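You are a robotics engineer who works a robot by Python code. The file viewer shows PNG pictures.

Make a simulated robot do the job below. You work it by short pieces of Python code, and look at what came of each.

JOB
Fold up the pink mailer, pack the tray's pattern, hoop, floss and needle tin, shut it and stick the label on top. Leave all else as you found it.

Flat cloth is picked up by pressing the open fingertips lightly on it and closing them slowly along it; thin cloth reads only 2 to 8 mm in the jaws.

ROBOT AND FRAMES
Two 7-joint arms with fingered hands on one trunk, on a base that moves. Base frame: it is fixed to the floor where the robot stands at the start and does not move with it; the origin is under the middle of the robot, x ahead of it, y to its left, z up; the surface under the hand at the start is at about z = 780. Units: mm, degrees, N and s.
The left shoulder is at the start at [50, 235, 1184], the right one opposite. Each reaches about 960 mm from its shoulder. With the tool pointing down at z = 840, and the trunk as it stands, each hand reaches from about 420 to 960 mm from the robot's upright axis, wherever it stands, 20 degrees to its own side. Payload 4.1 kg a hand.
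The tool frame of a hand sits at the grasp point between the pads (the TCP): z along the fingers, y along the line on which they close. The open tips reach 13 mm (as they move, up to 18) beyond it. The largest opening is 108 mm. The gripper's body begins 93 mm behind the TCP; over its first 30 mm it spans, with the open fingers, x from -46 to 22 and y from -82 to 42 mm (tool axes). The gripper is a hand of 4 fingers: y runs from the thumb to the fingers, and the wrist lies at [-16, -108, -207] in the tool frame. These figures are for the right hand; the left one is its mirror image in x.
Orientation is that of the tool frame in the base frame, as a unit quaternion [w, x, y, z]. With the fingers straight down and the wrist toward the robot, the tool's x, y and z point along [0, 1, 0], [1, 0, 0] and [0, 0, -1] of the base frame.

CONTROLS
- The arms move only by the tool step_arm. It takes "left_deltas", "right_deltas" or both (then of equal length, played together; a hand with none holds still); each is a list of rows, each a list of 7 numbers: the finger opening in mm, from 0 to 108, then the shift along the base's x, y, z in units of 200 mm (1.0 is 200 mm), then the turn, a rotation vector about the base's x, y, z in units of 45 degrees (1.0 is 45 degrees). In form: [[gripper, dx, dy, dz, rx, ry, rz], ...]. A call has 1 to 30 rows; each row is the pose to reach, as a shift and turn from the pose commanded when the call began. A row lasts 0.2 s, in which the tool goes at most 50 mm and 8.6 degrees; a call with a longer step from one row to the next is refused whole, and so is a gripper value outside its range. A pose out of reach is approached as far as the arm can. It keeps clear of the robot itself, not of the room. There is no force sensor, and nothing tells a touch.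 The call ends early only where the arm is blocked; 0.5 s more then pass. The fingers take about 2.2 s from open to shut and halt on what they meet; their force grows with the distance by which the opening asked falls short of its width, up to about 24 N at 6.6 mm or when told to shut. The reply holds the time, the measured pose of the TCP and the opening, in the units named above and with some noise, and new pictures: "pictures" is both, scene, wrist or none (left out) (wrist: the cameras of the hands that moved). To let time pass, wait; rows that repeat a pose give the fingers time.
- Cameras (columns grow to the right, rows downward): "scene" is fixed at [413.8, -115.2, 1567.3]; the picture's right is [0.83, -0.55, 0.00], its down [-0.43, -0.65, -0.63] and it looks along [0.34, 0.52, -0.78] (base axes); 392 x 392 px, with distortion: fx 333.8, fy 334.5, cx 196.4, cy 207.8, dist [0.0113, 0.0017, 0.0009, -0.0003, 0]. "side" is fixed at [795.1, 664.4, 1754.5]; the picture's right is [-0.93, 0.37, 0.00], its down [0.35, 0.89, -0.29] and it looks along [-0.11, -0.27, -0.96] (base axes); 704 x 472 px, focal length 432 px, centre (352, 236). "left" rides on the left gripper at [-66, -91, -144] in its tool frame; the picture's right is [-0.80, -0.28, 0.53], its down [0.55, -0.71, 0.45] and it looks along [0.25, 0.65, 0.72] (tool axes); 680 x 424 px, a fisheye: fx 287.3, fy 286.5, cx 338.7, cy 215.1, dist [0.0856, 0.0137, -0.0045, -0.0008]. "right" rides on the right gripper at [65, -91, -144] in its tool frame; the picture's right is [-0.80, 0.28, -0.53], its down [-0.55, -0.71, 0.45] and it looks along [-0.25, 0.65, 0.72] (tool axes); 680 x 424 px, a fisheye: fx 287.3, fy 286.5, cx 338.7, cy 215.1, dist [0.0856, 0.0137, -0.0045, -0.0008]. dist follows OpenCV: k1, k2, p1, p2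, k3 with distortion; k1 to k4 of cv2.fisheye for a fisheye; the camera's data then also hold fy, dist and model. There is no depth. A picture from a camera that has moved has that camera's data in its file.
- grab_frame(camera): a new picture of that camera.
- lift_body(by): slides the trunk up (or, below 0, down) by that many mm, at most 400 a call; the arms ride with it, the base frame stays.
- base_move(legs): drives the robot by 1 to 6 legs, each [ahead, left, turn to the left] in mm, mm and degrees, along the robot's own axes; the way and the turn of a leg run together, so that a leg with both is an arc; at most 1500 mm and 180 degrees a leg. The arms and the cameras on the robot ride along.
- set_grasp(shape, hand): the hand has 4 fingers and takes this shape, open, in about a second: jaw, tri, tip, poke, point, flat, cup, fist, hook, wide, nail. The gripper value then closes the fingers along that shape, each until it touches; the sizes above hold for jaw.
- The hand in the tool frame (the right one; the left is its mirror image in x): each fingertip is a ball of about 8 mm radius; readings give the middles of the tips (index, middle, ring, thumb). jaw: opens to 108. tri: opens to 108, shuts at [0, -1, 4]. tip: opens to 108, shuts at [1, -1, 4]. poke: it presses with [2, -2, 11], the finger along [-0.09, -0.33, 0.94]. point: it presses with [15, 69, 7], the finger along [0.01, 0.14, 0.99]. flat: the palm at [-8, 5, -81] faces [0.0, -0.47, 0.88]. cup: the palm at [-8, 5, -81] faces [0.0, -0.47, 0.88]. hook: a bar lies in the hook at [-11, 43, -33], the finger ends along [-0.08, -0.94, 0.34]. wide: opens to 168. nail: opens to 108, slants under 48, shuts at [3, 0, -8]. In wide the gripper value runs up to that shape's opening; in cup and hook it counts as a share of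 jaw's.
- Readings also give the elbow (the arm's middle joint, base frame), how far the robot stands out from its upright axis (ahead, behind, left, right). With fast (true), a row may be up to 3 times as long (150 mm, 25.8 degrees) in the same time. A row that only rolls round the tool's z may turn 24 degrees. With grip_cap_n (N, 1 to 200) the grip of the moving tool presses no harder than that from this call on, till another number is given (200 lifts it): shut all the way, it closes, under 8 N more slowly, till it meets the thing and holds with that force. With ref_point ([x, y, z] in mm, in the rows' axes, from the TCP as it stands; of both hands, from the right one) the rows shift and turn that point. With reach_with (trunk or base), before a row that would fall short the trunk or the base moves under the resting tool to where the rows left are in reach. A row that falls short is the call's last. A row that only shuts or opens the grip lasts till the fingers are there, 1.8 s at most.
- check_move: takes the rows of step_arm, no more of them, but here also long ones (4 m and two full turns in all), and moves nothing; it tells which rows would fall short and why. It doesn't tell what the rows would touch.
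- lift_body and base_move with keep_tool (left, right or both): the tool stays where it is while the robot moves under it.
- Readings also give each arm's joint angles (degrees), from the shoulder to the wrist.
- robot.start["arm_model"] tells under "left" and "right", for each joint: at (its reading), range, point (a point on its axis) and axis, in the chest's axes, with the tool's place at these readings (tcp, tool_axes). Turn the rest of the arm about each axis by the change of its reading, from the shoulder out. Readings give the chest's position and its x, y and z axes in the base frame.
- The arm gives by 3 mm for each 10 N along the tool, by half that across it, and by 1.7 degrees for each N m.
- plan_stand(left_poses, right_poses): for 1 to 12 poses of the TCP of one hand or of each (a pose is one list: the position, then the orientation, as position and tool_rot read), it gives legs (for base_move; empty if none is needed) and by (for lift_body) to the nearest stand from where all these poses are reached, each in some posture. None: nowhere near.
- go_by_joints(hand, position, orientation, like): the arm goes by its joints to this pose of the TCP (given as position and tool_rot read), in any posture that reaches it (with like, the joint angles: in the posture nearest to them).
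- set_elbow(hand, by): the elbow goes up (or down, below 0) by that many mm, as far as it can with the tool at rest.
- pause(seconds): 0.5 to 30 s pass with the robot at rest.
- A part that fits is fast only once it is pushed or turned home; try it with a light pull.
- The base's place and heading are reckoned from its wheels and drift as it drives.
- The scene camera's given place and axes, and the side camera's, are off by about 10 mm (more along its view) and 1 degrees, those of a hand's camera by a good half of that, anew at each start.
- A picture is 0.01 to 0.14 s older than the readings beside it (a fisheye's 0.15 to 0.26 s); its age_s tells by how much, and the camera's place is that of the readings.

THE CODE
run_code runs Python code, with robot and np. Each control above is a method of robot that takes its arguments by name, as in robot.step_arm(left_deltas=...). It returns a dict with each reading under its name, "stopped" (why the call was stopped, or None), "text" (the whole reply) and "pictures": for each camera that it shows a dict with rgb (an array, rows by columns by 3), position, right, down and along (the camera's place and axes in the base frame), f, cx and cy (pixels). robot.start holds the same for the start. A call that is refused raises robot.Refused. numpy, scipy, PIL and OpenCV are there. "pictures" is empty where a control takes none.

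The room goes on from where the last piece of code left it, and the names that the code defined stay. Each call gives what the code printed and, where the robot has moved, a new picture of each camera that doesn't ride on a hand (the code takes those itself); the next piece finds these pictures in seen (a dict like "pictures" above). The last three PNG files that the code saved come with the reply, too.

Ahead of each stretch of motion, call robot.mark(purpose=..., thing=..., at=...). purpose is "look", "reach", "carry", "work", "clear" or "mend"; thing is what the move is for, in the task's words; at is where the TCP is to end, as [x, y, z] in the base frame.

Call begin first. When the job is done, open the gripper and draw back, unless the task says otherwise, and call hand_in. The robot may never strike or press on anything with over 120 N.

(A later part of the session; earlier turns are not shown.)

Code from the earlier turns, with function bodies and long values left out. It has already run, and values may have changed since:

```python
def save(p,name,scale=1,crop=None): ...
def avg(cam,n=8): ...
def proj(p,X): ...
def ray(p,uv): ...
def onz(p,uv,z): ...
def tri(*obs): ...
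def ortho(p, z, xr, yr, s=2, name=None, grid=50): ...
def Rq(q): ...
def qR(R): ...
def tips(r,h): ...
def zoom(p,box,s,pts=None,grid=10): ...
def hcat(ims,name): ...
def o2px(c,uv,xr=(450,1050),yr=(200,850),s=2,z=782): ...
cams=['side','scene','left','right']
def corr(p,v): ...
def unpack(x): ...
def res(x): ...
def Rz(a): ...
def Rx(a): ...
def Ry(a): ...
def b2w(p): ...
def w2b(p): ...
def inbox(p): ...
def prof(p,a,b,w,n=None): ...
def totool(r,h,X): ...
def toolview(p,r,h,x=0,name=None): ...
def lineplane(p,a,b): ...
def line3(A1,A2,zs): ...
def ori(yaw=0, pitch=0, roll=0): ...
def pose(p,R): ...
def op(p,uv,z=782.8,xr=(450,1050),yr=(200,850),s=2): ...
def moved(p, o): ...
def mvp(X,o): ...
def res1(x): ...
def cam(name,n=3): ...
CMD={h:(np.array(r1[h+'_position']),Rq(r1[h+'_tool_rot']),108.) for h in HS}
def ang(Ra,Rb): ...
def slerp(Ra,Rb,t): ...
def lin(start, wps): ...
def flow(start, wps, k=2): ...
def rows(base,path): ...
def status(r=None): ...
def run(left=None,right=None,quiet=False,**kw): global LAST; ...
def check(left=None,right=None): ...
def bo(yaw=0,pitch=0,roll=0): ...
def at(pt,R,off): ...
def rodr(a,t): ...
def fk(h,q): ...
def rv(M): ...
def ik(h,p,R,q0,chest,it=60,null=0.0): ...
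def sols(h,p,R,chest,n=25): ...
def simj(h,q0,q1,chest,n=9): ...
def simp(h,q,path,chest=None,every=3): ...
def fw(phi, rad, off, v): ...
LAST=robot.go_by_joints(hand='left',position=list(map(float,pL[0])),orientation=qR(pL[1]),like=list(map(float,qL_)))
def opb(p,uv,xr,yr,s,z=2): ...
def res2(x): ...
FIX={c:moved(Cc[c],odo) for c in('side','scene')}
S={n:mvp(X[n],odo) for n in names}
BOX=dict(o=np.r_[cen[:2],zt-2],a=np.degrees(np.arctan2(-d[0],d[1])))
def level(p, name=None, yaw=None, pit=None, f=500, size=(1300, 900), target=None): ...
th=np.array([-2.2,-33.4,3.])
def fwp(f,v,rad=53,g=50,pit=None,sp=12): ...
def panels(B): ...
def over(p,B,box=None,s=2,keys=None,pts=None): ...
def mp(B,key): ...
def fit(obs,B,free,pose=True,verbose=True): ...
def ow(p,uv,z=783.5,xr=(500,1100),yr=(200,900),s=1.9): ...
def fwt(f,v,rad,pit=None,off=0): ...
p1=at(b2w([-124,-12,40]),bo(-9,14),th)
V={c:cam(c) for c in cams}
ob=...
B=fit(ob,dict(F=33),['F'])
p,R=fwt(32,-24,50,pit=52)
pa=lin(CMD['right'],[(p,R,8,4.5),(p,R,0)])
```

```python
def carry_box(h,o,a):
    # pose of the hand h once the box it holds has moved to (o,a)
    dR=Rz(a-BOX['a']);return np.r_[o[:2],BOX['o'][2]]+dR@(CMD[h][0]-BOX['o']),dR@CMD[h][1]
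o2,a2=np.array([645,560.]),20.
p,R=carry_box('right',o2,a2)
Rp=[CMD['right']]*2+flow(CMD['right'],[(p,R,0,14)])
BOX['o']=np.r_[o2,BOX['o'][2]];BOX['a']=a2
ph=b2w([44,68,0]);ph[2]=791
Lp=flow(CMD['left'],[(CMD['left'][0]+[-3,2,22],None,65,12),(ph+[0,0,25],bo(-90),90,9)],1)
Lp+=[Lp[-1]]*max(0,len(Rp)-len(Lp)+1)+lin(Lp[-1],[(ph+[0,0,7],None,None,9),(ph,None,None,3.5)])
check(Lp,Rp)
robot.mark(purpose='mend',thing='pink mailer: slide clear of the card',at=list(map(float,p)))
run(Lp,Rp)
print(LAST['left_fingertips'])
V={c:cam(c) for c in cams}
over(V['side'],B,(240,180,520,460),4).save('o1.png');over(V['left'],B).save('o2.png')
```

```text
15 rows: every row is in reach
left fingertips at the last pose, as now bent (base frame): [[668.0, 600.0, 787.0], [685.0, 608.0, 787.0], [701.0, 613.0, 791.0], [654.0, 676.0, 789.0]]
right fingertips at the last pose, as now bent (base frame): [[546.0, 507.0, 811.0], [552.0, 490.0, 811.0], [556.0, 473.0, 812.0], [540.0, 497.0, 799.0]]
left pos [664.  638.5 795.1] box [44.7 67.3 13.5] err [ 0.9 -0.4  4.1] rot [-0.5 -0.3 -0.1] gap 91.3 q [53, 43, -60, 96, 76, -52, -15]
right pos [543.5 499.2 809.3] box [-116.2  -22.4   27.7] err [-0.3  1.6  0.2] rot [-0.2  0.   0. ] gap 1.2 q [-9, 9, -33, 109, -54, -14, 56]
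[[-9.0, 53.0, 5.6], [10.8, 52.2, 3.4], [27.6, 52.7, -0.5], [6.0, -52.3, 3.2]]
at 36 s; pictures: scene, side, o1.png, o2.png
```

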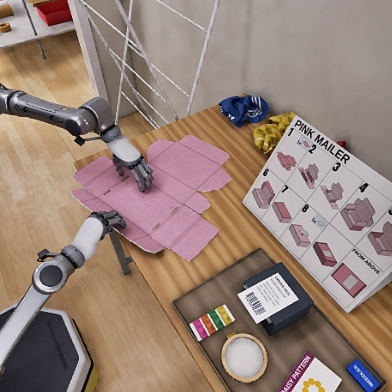

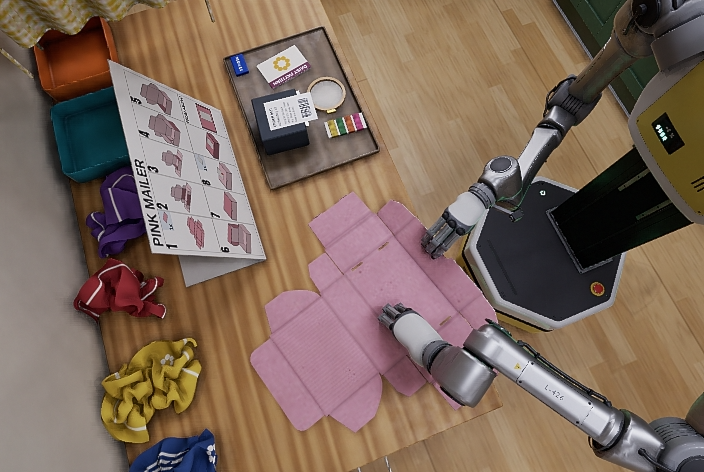

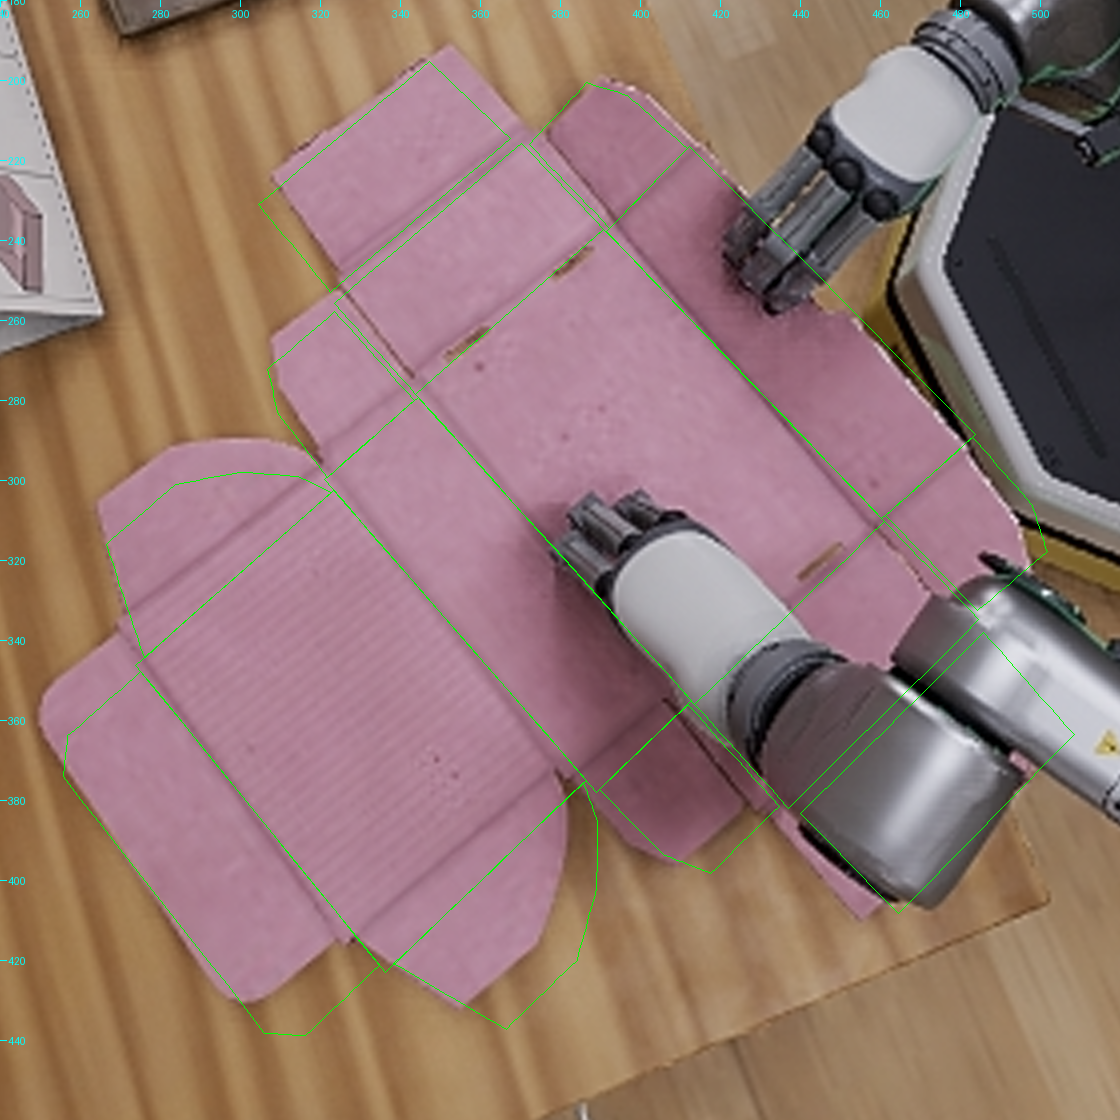

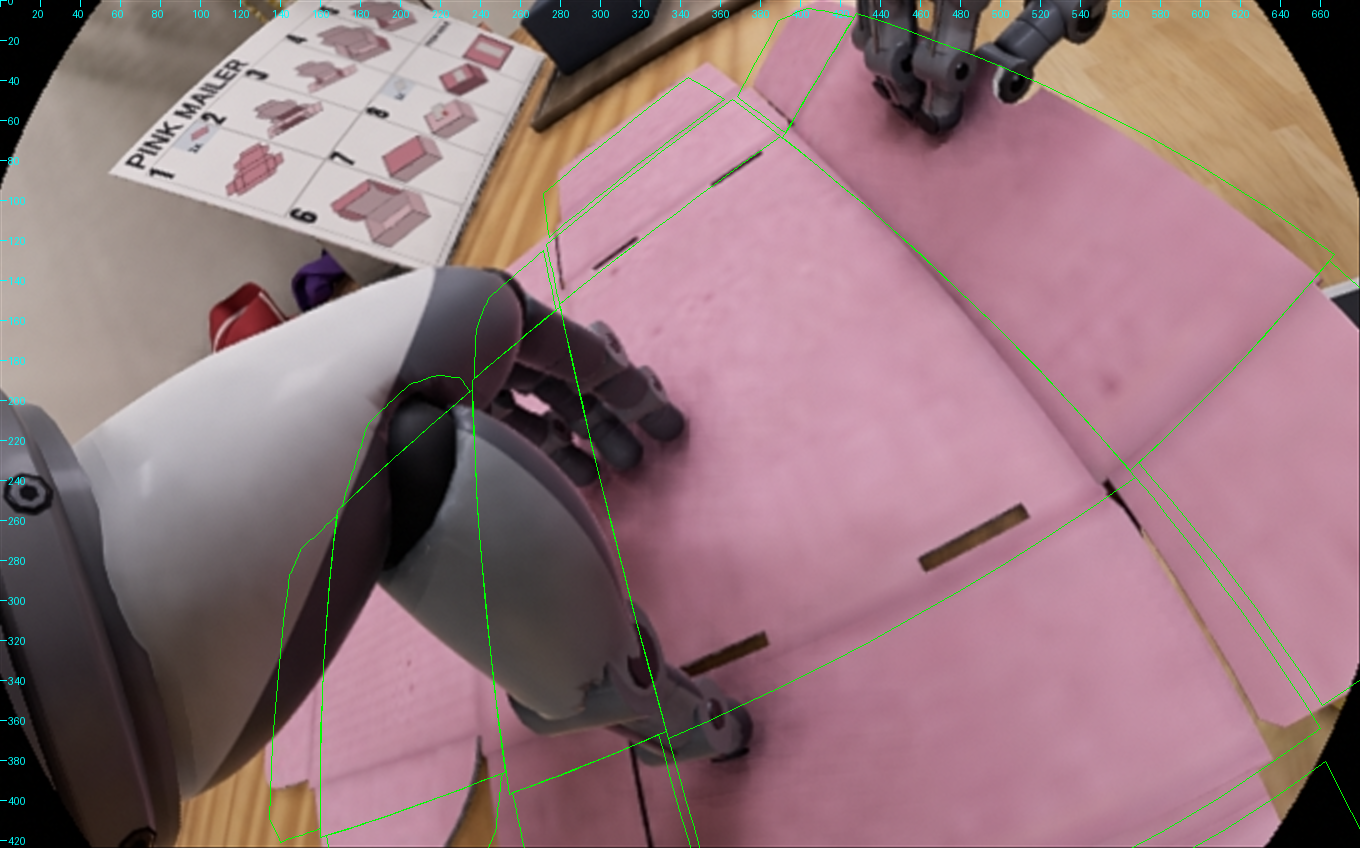

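```python
def px(uv,org=(0,0),s=2): return np.array(uv)/s+org
ob=[(V['side'],k,px(uv,(240,180),4)) for k,uv in {'sRF':(572,262),'sRB':(467,343),'sLF':(820,560),('iR',1):(450,45),('iR',2):(273,177),('dR',4):(98,505),('dL',4):(460,1005),('iL',2):(862,918)}.items()]
ob+=[(V['left'],k,px(uv)) for k,uv in {'sLF':(973,537),'sRF':(737,168),'sRB':(616,253),('F',2):(1320,283)}.items()]
B=fit(ob,B,['F']);print(w2b(tips(LAST,'right')),w2b(tips(LAST,'left')))
th=np.array([-1,-23,3.])   # thumb tip at a 30 mm opening
def fwp(f,v,rad,pit,g=30,sp=12):
    R=bo(0,pit);return (at(b2w(fw(f,rad,9.5,v)),R,th),R,g,sp)
w=[fwp(34,-24,54,50,sp=5),fwp(45,-24,56,44),fwp(58,-24,57,35),fwp(71,-24,57,26),fwp(84,-24,57,17),fwp(97,-24,57,9),fwp(110,-24,57,2),fwp(122,-24,57,-4),fwp(134,-24,57,-8)]
pa=lin(CMD['right'],w);check(None,pa)
for x in w: print(w2b(x[0]+x[1]@[9,23,4]),w2b(x[0]+x[1]@[-10,55,-37]))
```

```text
{'o': array([647.3, 554.5, 781.6]), 'a': np.float64(16.30804945315693)} {'F': 26.4} 
res [-0.2 -0.  -0.4  0.   0.2  0.  -0.7 -0.9 -2.1 -1.3 -0.7 -2.2  1.   1.6 -0.6  1.3  2.   0.   0.2  0.1 -0.3  0.7  1.4 -0.1]
[[-109.9  -15.5   29.7]
 [-109.3  -33.6   30.5]
 [-111.4  -51.7   30.7]
 [-118.6  -22.6   18.2]] [[ 34.   22.4   8.4]
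 [ 53.7  24.5  10.7]
 [ 70.5  25.1  14.6]
 [ 42.3 128.5   9.8]]
19 rows: every row is in reach
right fingertips at the last pose, as now bent (base frame): [[638.0, 536.0, 826.0], [644.0, 519.0, 826.0], [647.0, 501.0, 830.0], [626.0, 526.0, 828.0]]
[-93.7 -14.   57.9] [-104.6  -33.   108.8]
[-86.5 -14.   65.1] [-92.  -33.  116.8]
[-74.  -14.   69.9] [-71.3 -33.  121.8]
[-59.8 -14.   71.1] [-49.  -33.  121.9]
[-45.1 -14.   69.2] [-26.5 -33.  117.8]
[-30.9 -14.   64.9] [ -5.7 -33.  110.4]
[-17.4 -14.   58.4] [ 13.1 -33.  100.5]
[ -6.  -14.   50.2] [ 28.7 -33.   88.8]
[  4.2 -14.   41.2] [ 41.6 -33.   77.4]
at 36 s; pictures: scene, side
```

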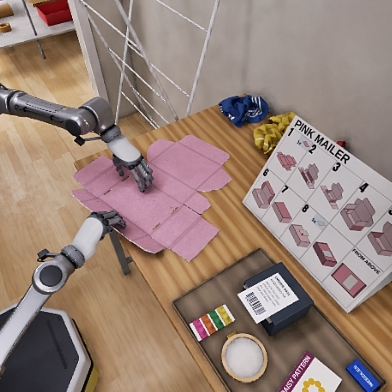

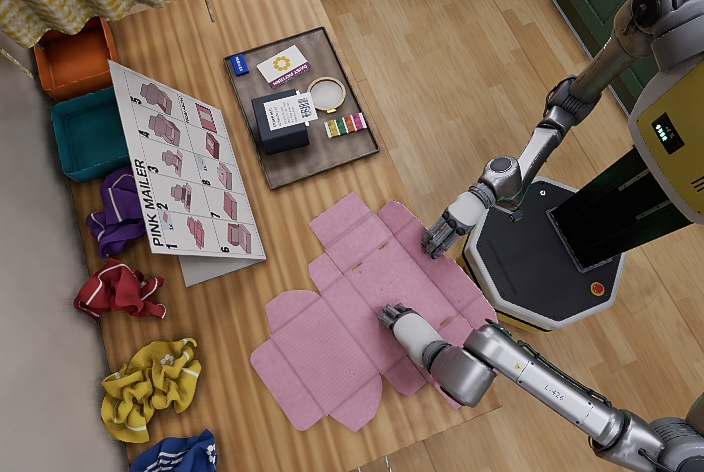

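```python
w=[fwp(34,-24,54,50,sp=5),fwp(45,-25,56,44),fwp(58,-26,57,35),fwp(71,-27,57,26),fwp(84,-28,57,17),fwp(97,-30,57,9)]
robot.mark(purpose='work',thing='pink mailer: fold up the front wall',at=list(map(float,w[-1][0])))
run(lin(CMD['left'],[(CMD['left'][0]-[0,0,2.5],None,None,1.5)]),lin(CMD['right'],w))
V={c:cam(c) for c in cams};B['F']=97
over(V['side'],B,(240,180,520,460),4).save('o1.png');over(V['left'],B).save('o2.png')
```

```text
left pos [665.6 639.2 794.8] box [41.3 76.2 13.2] err [2.5 0.3 6.3] rot [-0.6 -0.5  0.4] gap 94.2 q [53, 43, -60, 96, 75, -52, -14]
right pos [601.5 511.1 848.5] box [-56.1 -28.8  66.9] err [-1.9 -0.3  1.6] rot [ 0.1  0.1 -0.2] gap 29.3 q [27, 14, -40, 117, 3, -88, 36]
at 39 s; pictures: scene, side, o1.png, o2.png
```

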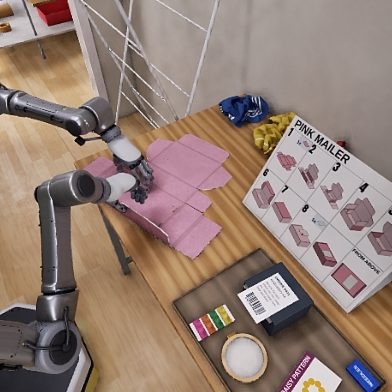

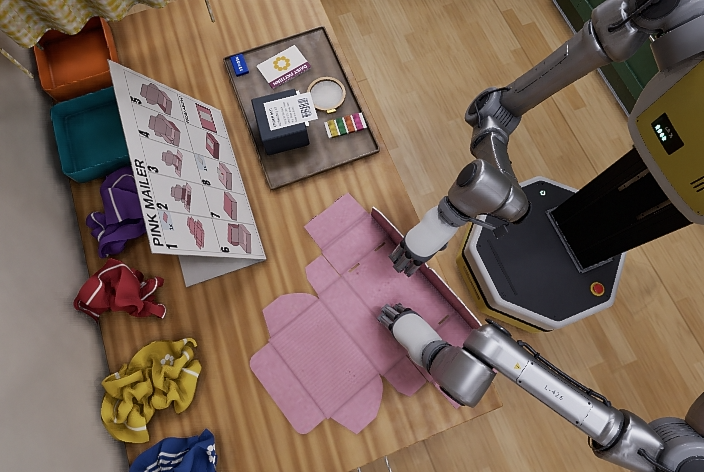

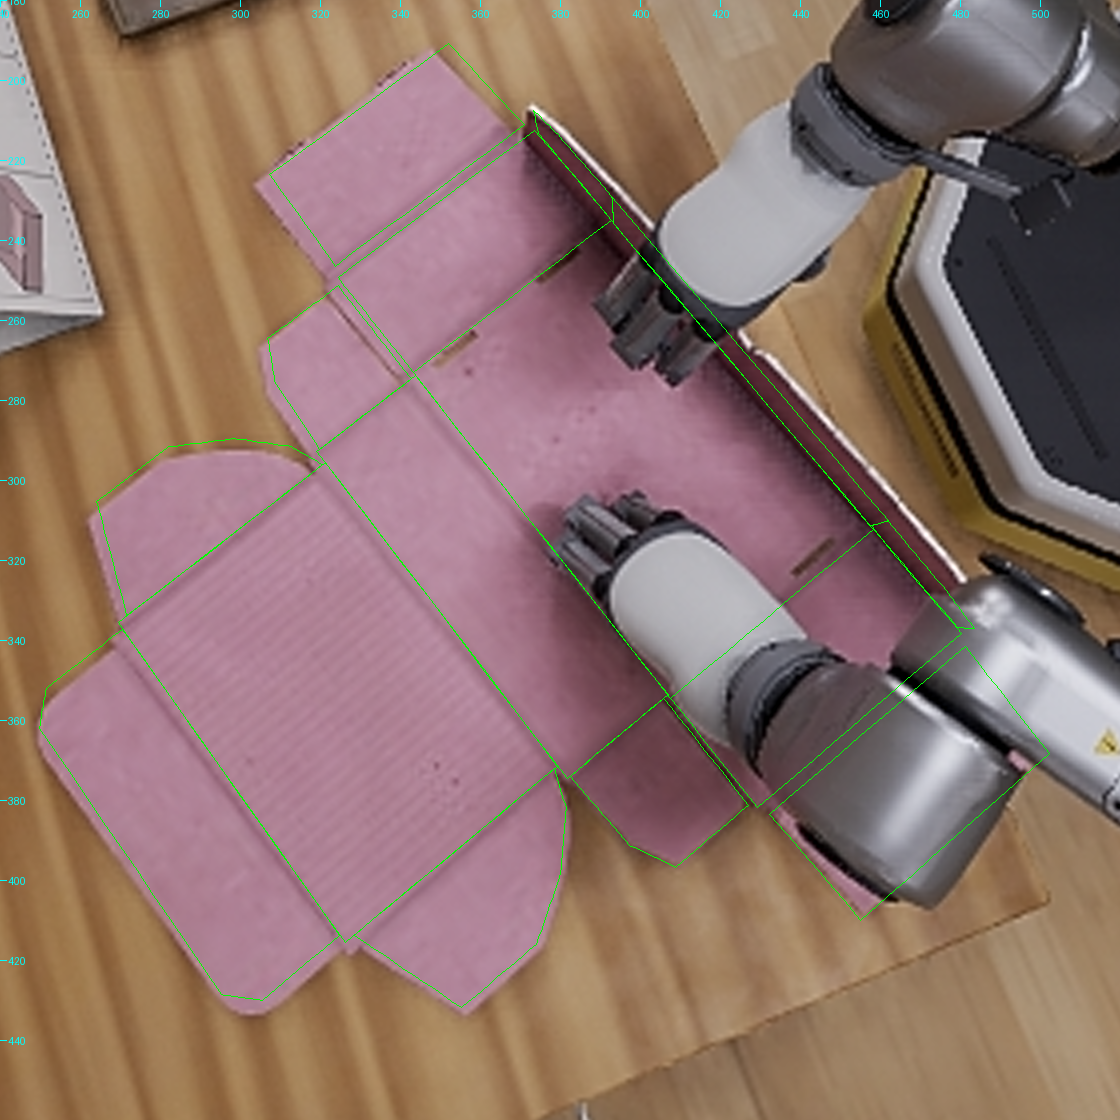

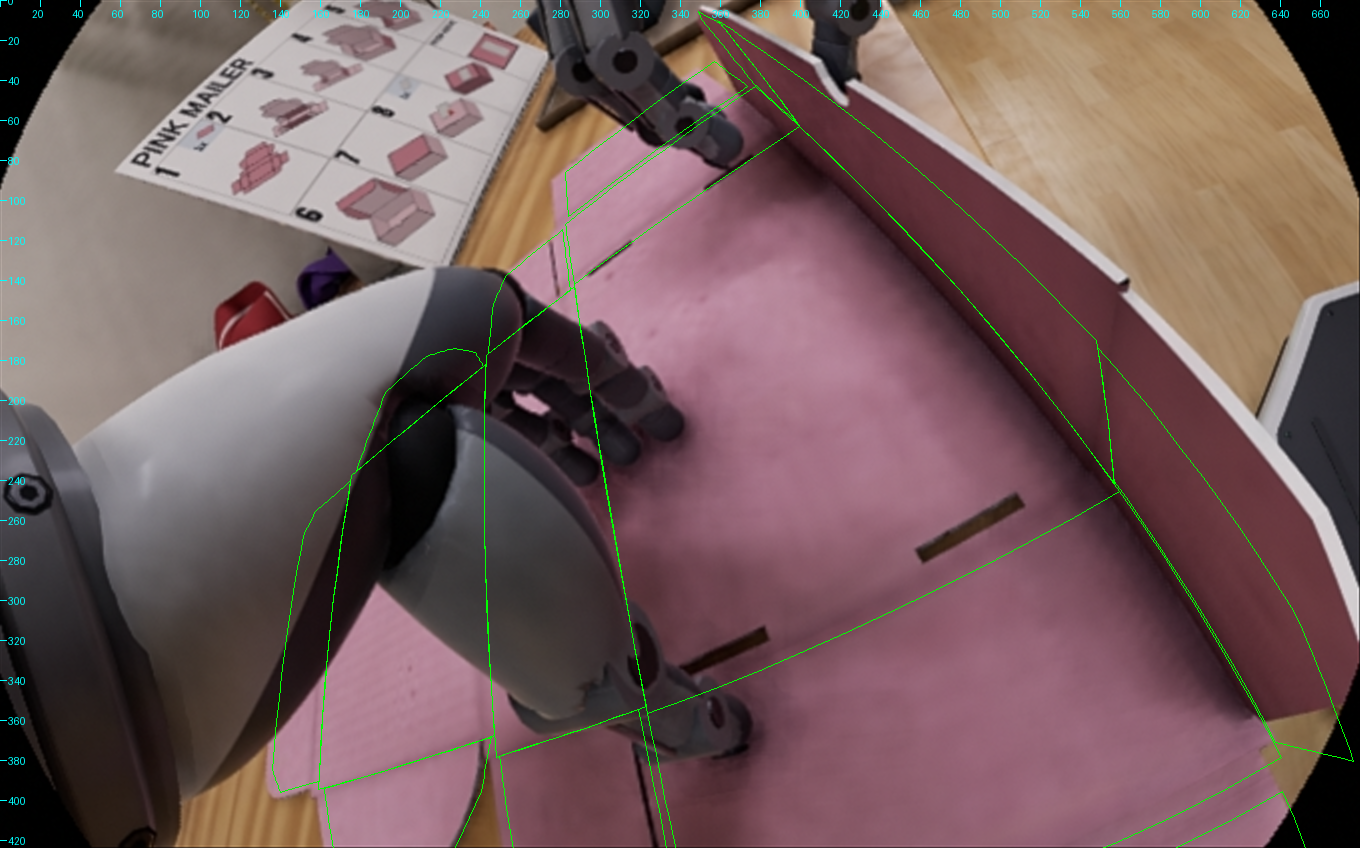

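```python
ob=[(V['side'],k,px(uv,(240,180),4)) for k,uv in {'sRB':(456,348),'sLF':(813,557),('iR',1):(436,47),('iR',2):(254,184),('dR',4):(89,519),('dL',4):(465,1014),('iL',2):(860,917)}.items()]
ob+=[(V['left'],k,px(uv)) for k,uv in {'sLF':(970,527),'sRB':(610,258),('F',2):(1127,282)}.items()]
B=fit(ob,B,['F']);print(w2b(tips(LAST,'right')))
w=[fwp(f,-30,56,p_,sp=8) for f,p_ in((103,6),(115,1),(127,-4),(139,-8))]
robot.mark(purpose='work',thing='pink mailer: overbend the front wall',at=list(map(float,w[-1][0])))
run(None,lin(CMD['right'],w))
V={c:cam(c) for c in cams};B['F']=137
over(V['side'],B,(240,180,520,460),4).save('o1.png');over(V['left'],B).save('o2.png');over(V['right'],B).save('o3.png')
```

```text
{'o': array([652.6, 553.1, 781.6]), 'a': np.float64(17.617958259034943)} {'F': 86.7} 
res [-0.8 -0.   0.   0.1 -3.3  1.  -0.1 -0.1 -0.7 -2.4 -0.4 -0.1  0.7 -0.3  2.   0.9  1.2  0.2  0.6  1.2]
[[-39.6 -16.9  66.3]
 [-39.8 -34.7  66.7]
 [-39.6 -53.   70.5]
 [-84.4 -26.3  61.5]]
left pos [664.9 637.  794.9] box [37.1 76.3 13.3] err [ 1.8 -1.9  6.4] rot [-0.3 -0.4  0. ] gap 85.4 q [53, 43, -60, 96, 76, -52, -14]
right pos [646.7 522.9 828.7] box [-14.7 -27.   47.1] err [-0.6  1.9  2.4] rot [-0.1  0.2  0. ] gap 29.3 q [41, 13, -38, 99, 22, -94, 36]
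at 41 s; pictures: scene, side, o1.png, o2.png, o3.png
```

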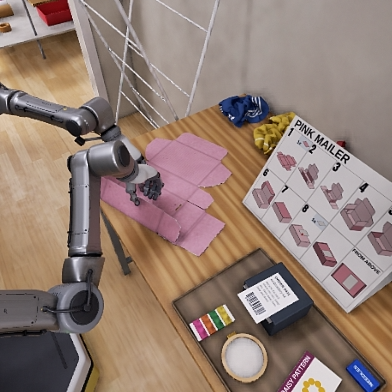

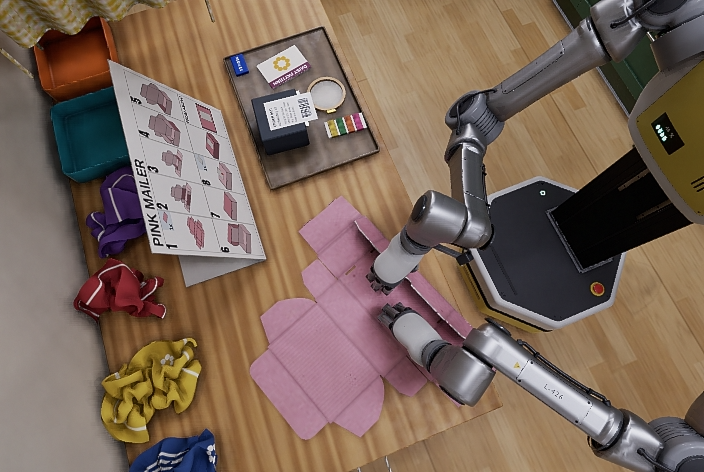

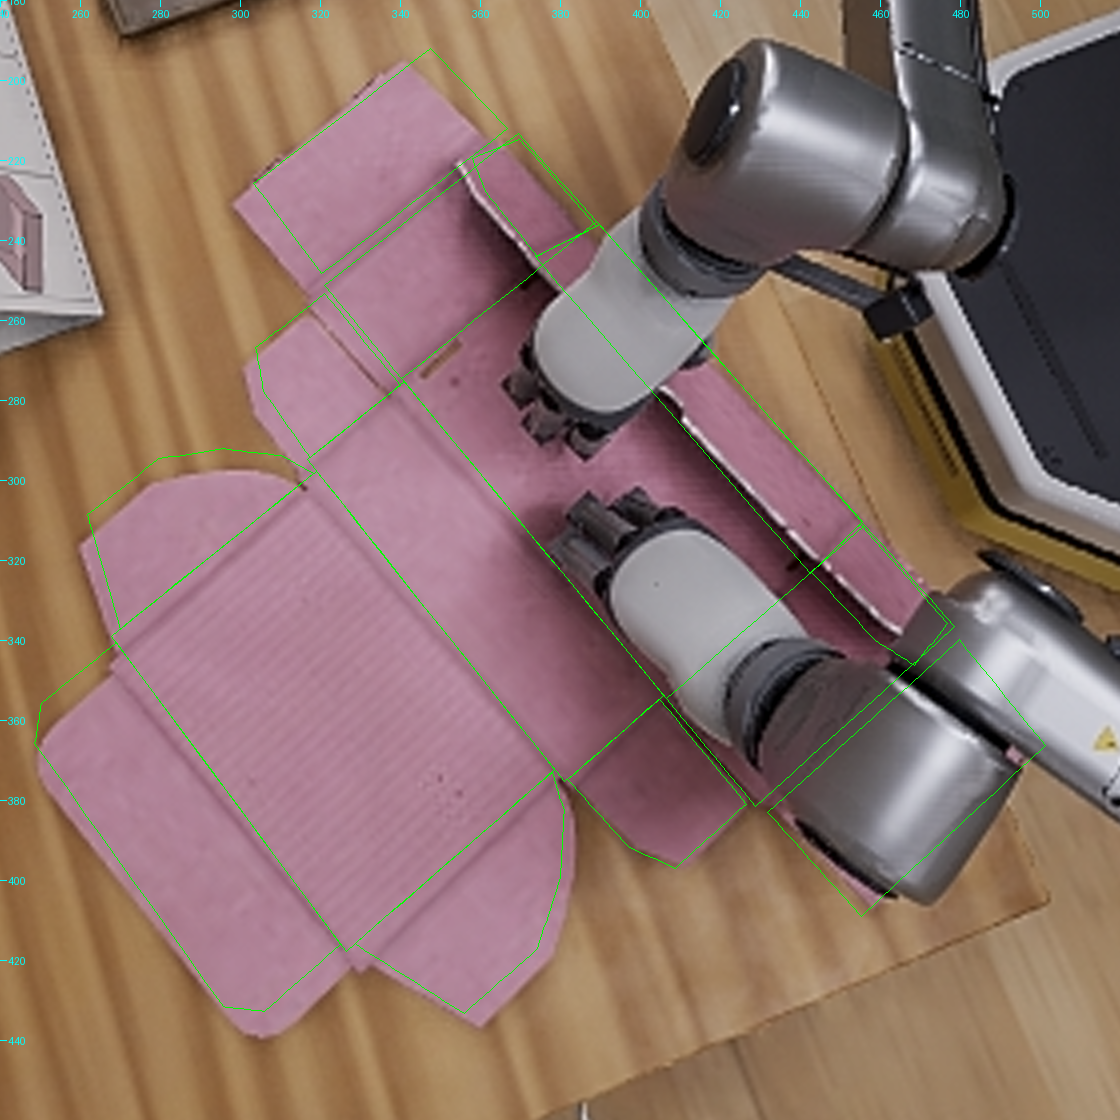

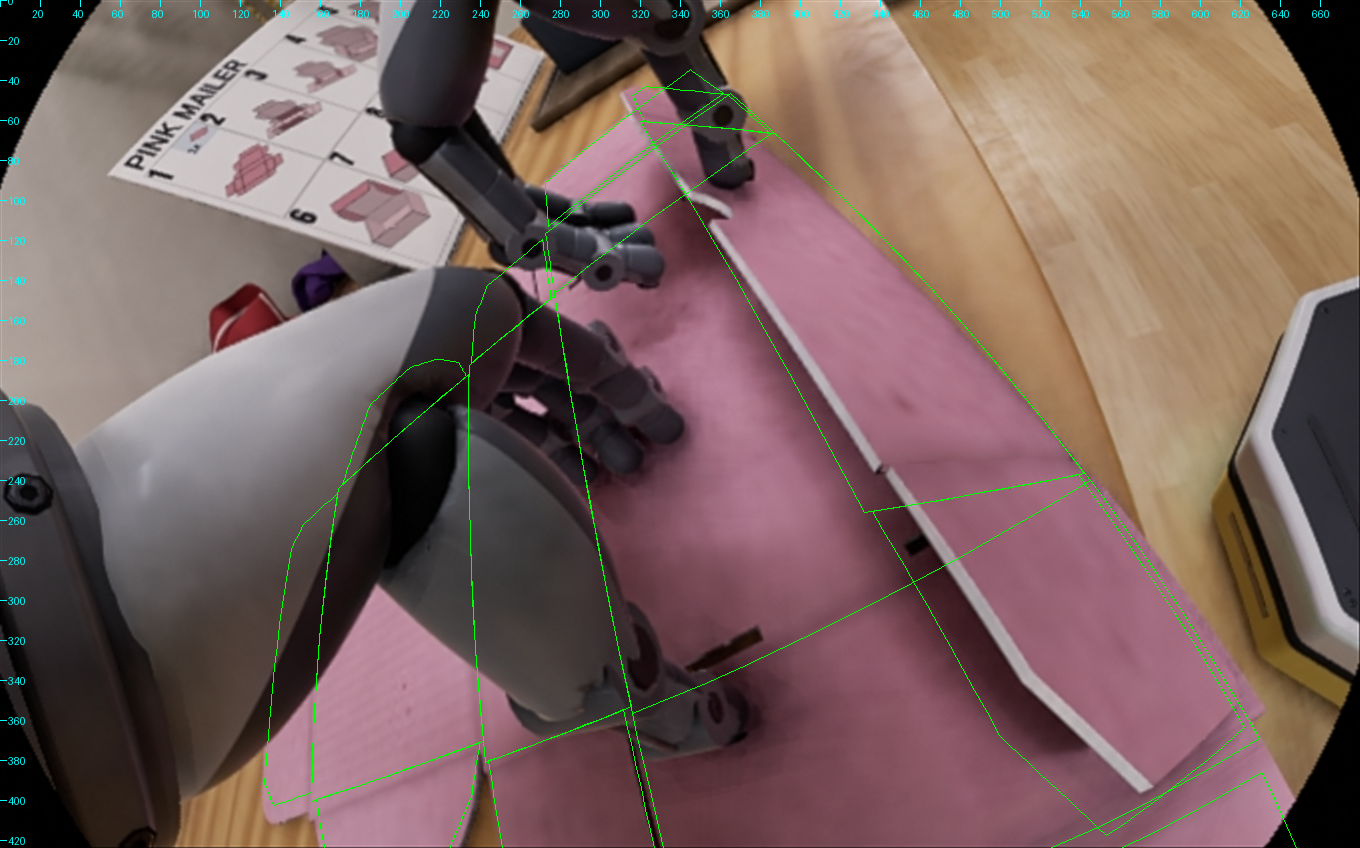

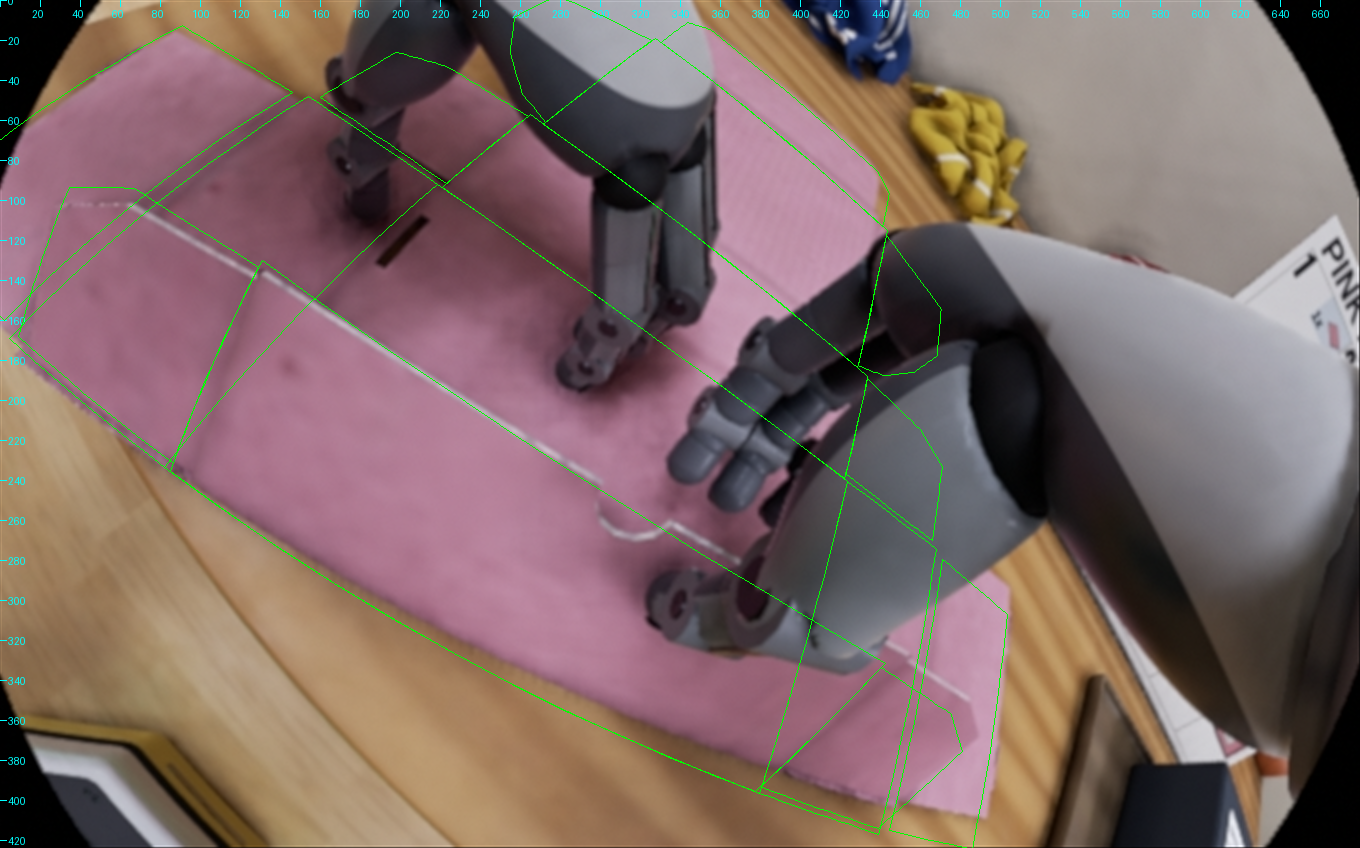

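```python
ob=[(V['side'],k,px(uv,(240,180),4)) for k,uv in {'sRB':(441,358),('iR',1):(406,62),('iR',2):(233,204),('dR',4):(79,546),('dL',4):(480,1026)}.items()]
ob+=[(V['left'],k,px(uv)) for k,uv in {('F',2):(880,468),('eFL',2):(1147,790)}.items()]
ob+=[(V['right'],k,px(uv)) for k,uv in {'sLB':(402,242),('F',2):(262,272),('iR',1):(988,819),('iR',2):(1008,590)}.items()]
B=fit(ob,B,['F']);print(w2b(tips(LAST,'right')))
w=[fwp(f,-26,53,p_,sp=14) for f,p_ in((118,-4),(104,0),(90,3),(74,6))]
robot.mark(purpose='work',thing='pink mailer: let the front wall spring back',at=list(map(float,w[-1][0])))
run(None,lin(CMD['right'],w))
V={c:cam(c) for c in cams};B['F']=90
over(V['side'],B,(240,180,520,460),4).save('o1.png');over(V['left'],B).save('o2.png');over(V['right'],B).save('o3.png')
```

```text
{'o': array([658.1, 552.2, 781.6]), 'a': np.float64(20.291484323968916)} {'F': 130.1} 
res [-0.3  0.1 -1.9 -1.8 -0.7 -0.9  0.6 -1.9  0.2 -0.5 -0.8  0.2 -0.6  0.2 -2.  -1.1 -2.3 -0.  -2.6 -0.5  0.4 -1.3]
[[ -0.1 -16.3  40.1]
 [ -0.5 -34.1  40.5]
 [  0.4 -52.4  44. ]
 [-43.7 -23.4  47.2]]
left pos [664.9 636.9 794.9] box [35.7 77.1 13.3] err [ 1.8 -2.   6.4] rot [-0.4 -0.4  0. ] gap 85.8 q [53, 43, -60, 96, 76, -52, -14]
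right pos [595.2 503.2 837.1] box [-76.  -24.1  55.5] err [-1.1  0.5  0.8] rot [0.  0.2 0.3] gap 31.2 q [28, 18, -41, 118, 10, -87, 36]
at 44 s; pictures: scene, side, o1.png, o2.png, o3.png
```

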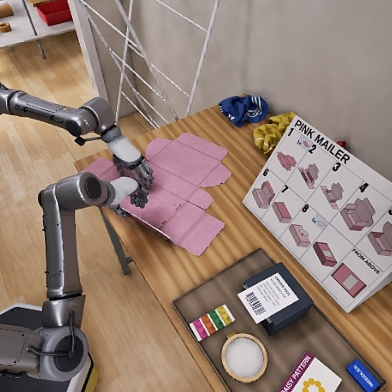

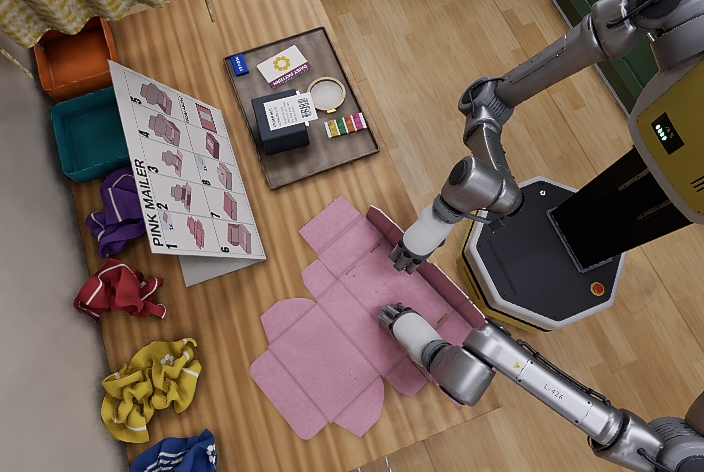

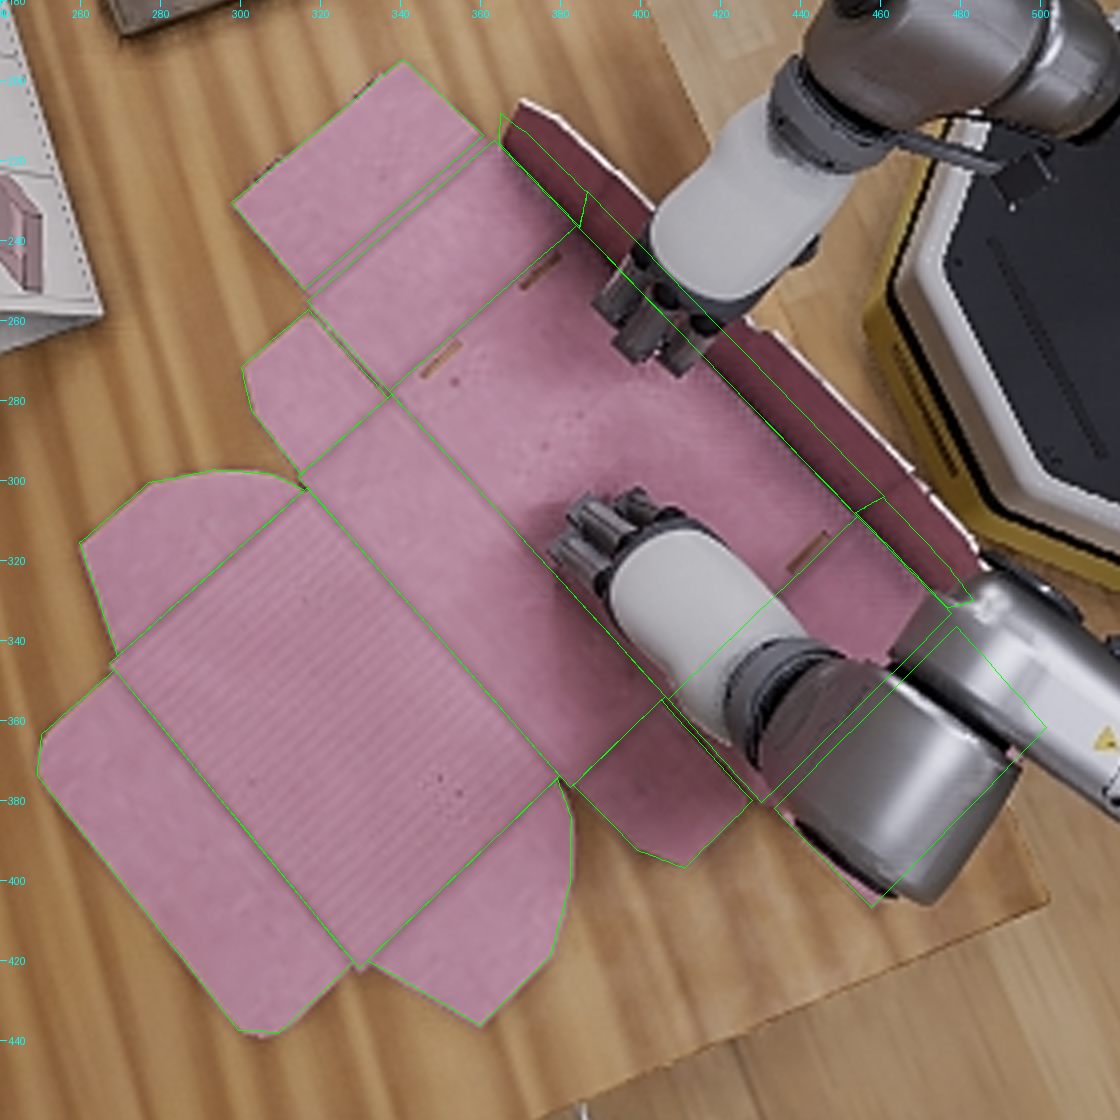

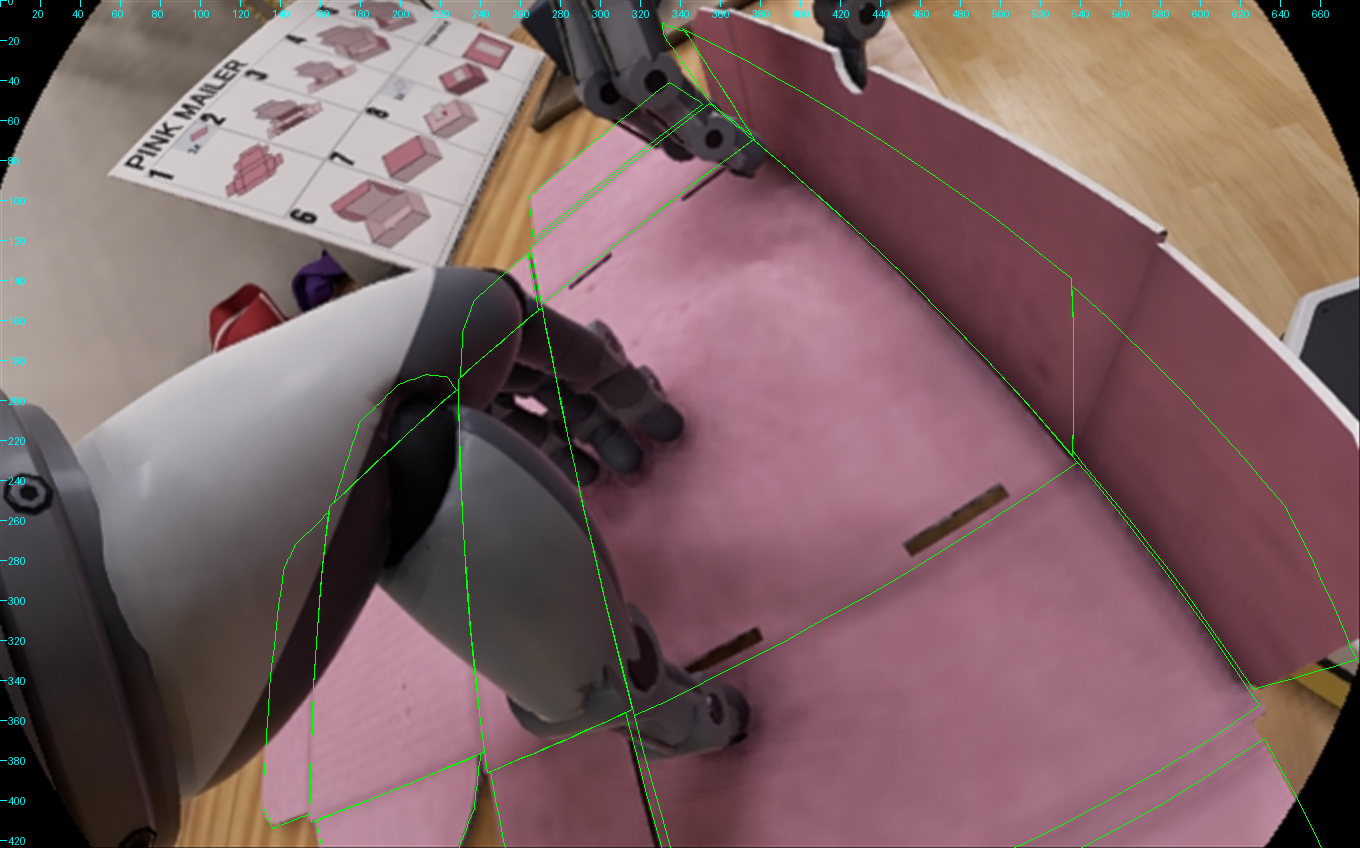

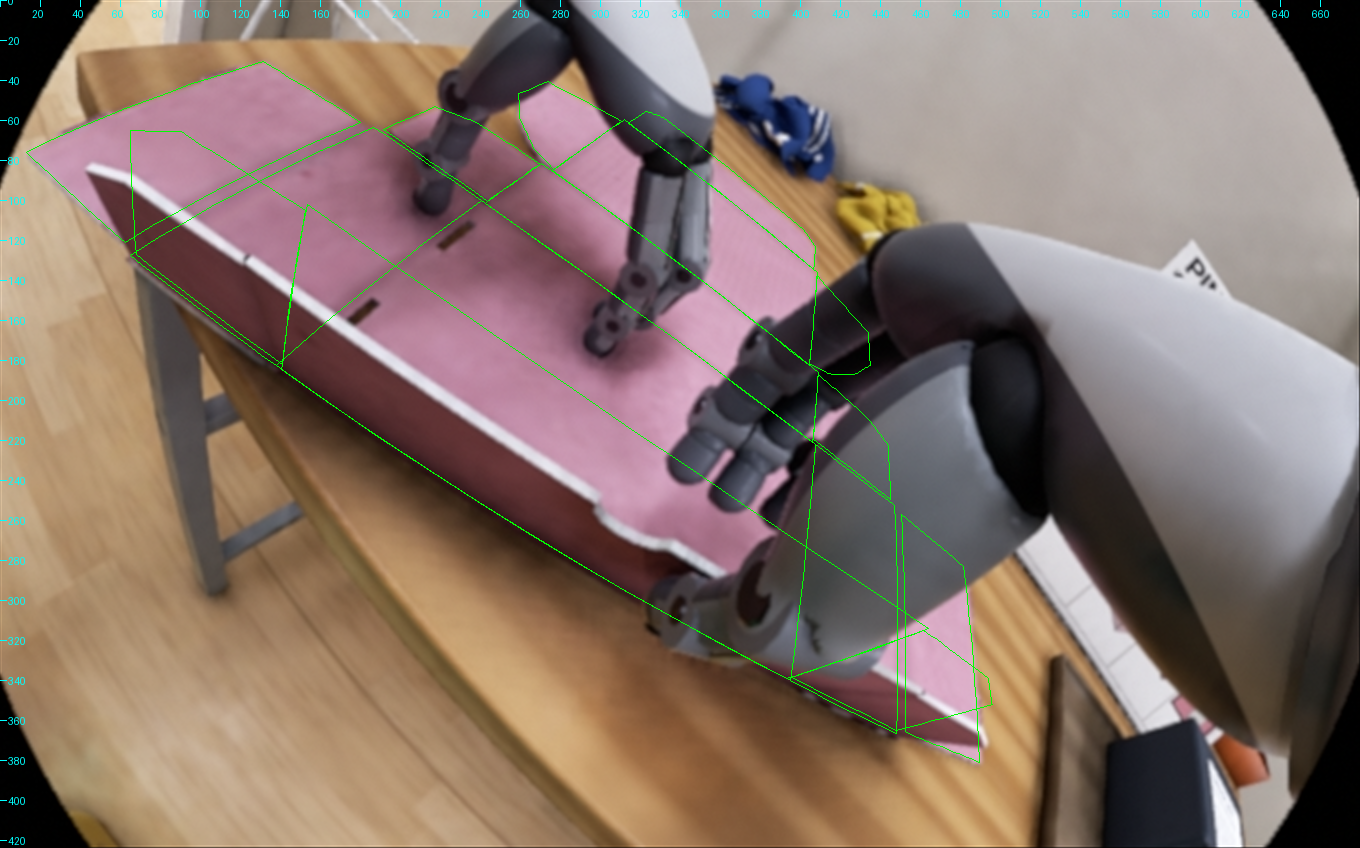

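```python
th=np.array([-2.2,-33.4,3.])
w=[fwp(f,-26,53,p_,g=50,sp=14) for f,p_ in((58,16),(42,28))]
robot.mark(purpose='work',thing='pink mailer: let the front wall spring back',at=list(map(float,w[-1][0])))
run(None,lin(CMD['right'],w))
V={c:cam(c) for c in cams};B['F']=57
over(V['left'],B).save('o2.png');over(V['right'],B).save('o3.png');print(w2b(tips(LAST,'right')))
```

```text
left pos [664.9 636.9 794.9] box [35.7 77.1 13.3] err [ 1.8 -2.   6.4] rot [-0.4 -0.4  0. ] gap 85.8 q [53, 43, -60, 96, 76, -52, -15]
right pos [581.6 498.8 830.4] box [-90.3 -23.5  48.8] err [1.2 0.7 1.1] rot [-0.3 -0.1  0. ] gap 48.6 q [14, 20, -44, 120, -13, -60, 39]
[[ -59.   -14.7   60.6]
 [ -59.3  -32.1   60.3]
 [ -60.8  -51.8   64. ]
 [-118.3  -26.1   30.4]]
at 45 s; pictures: scene, side, o2.png, o3.png
```

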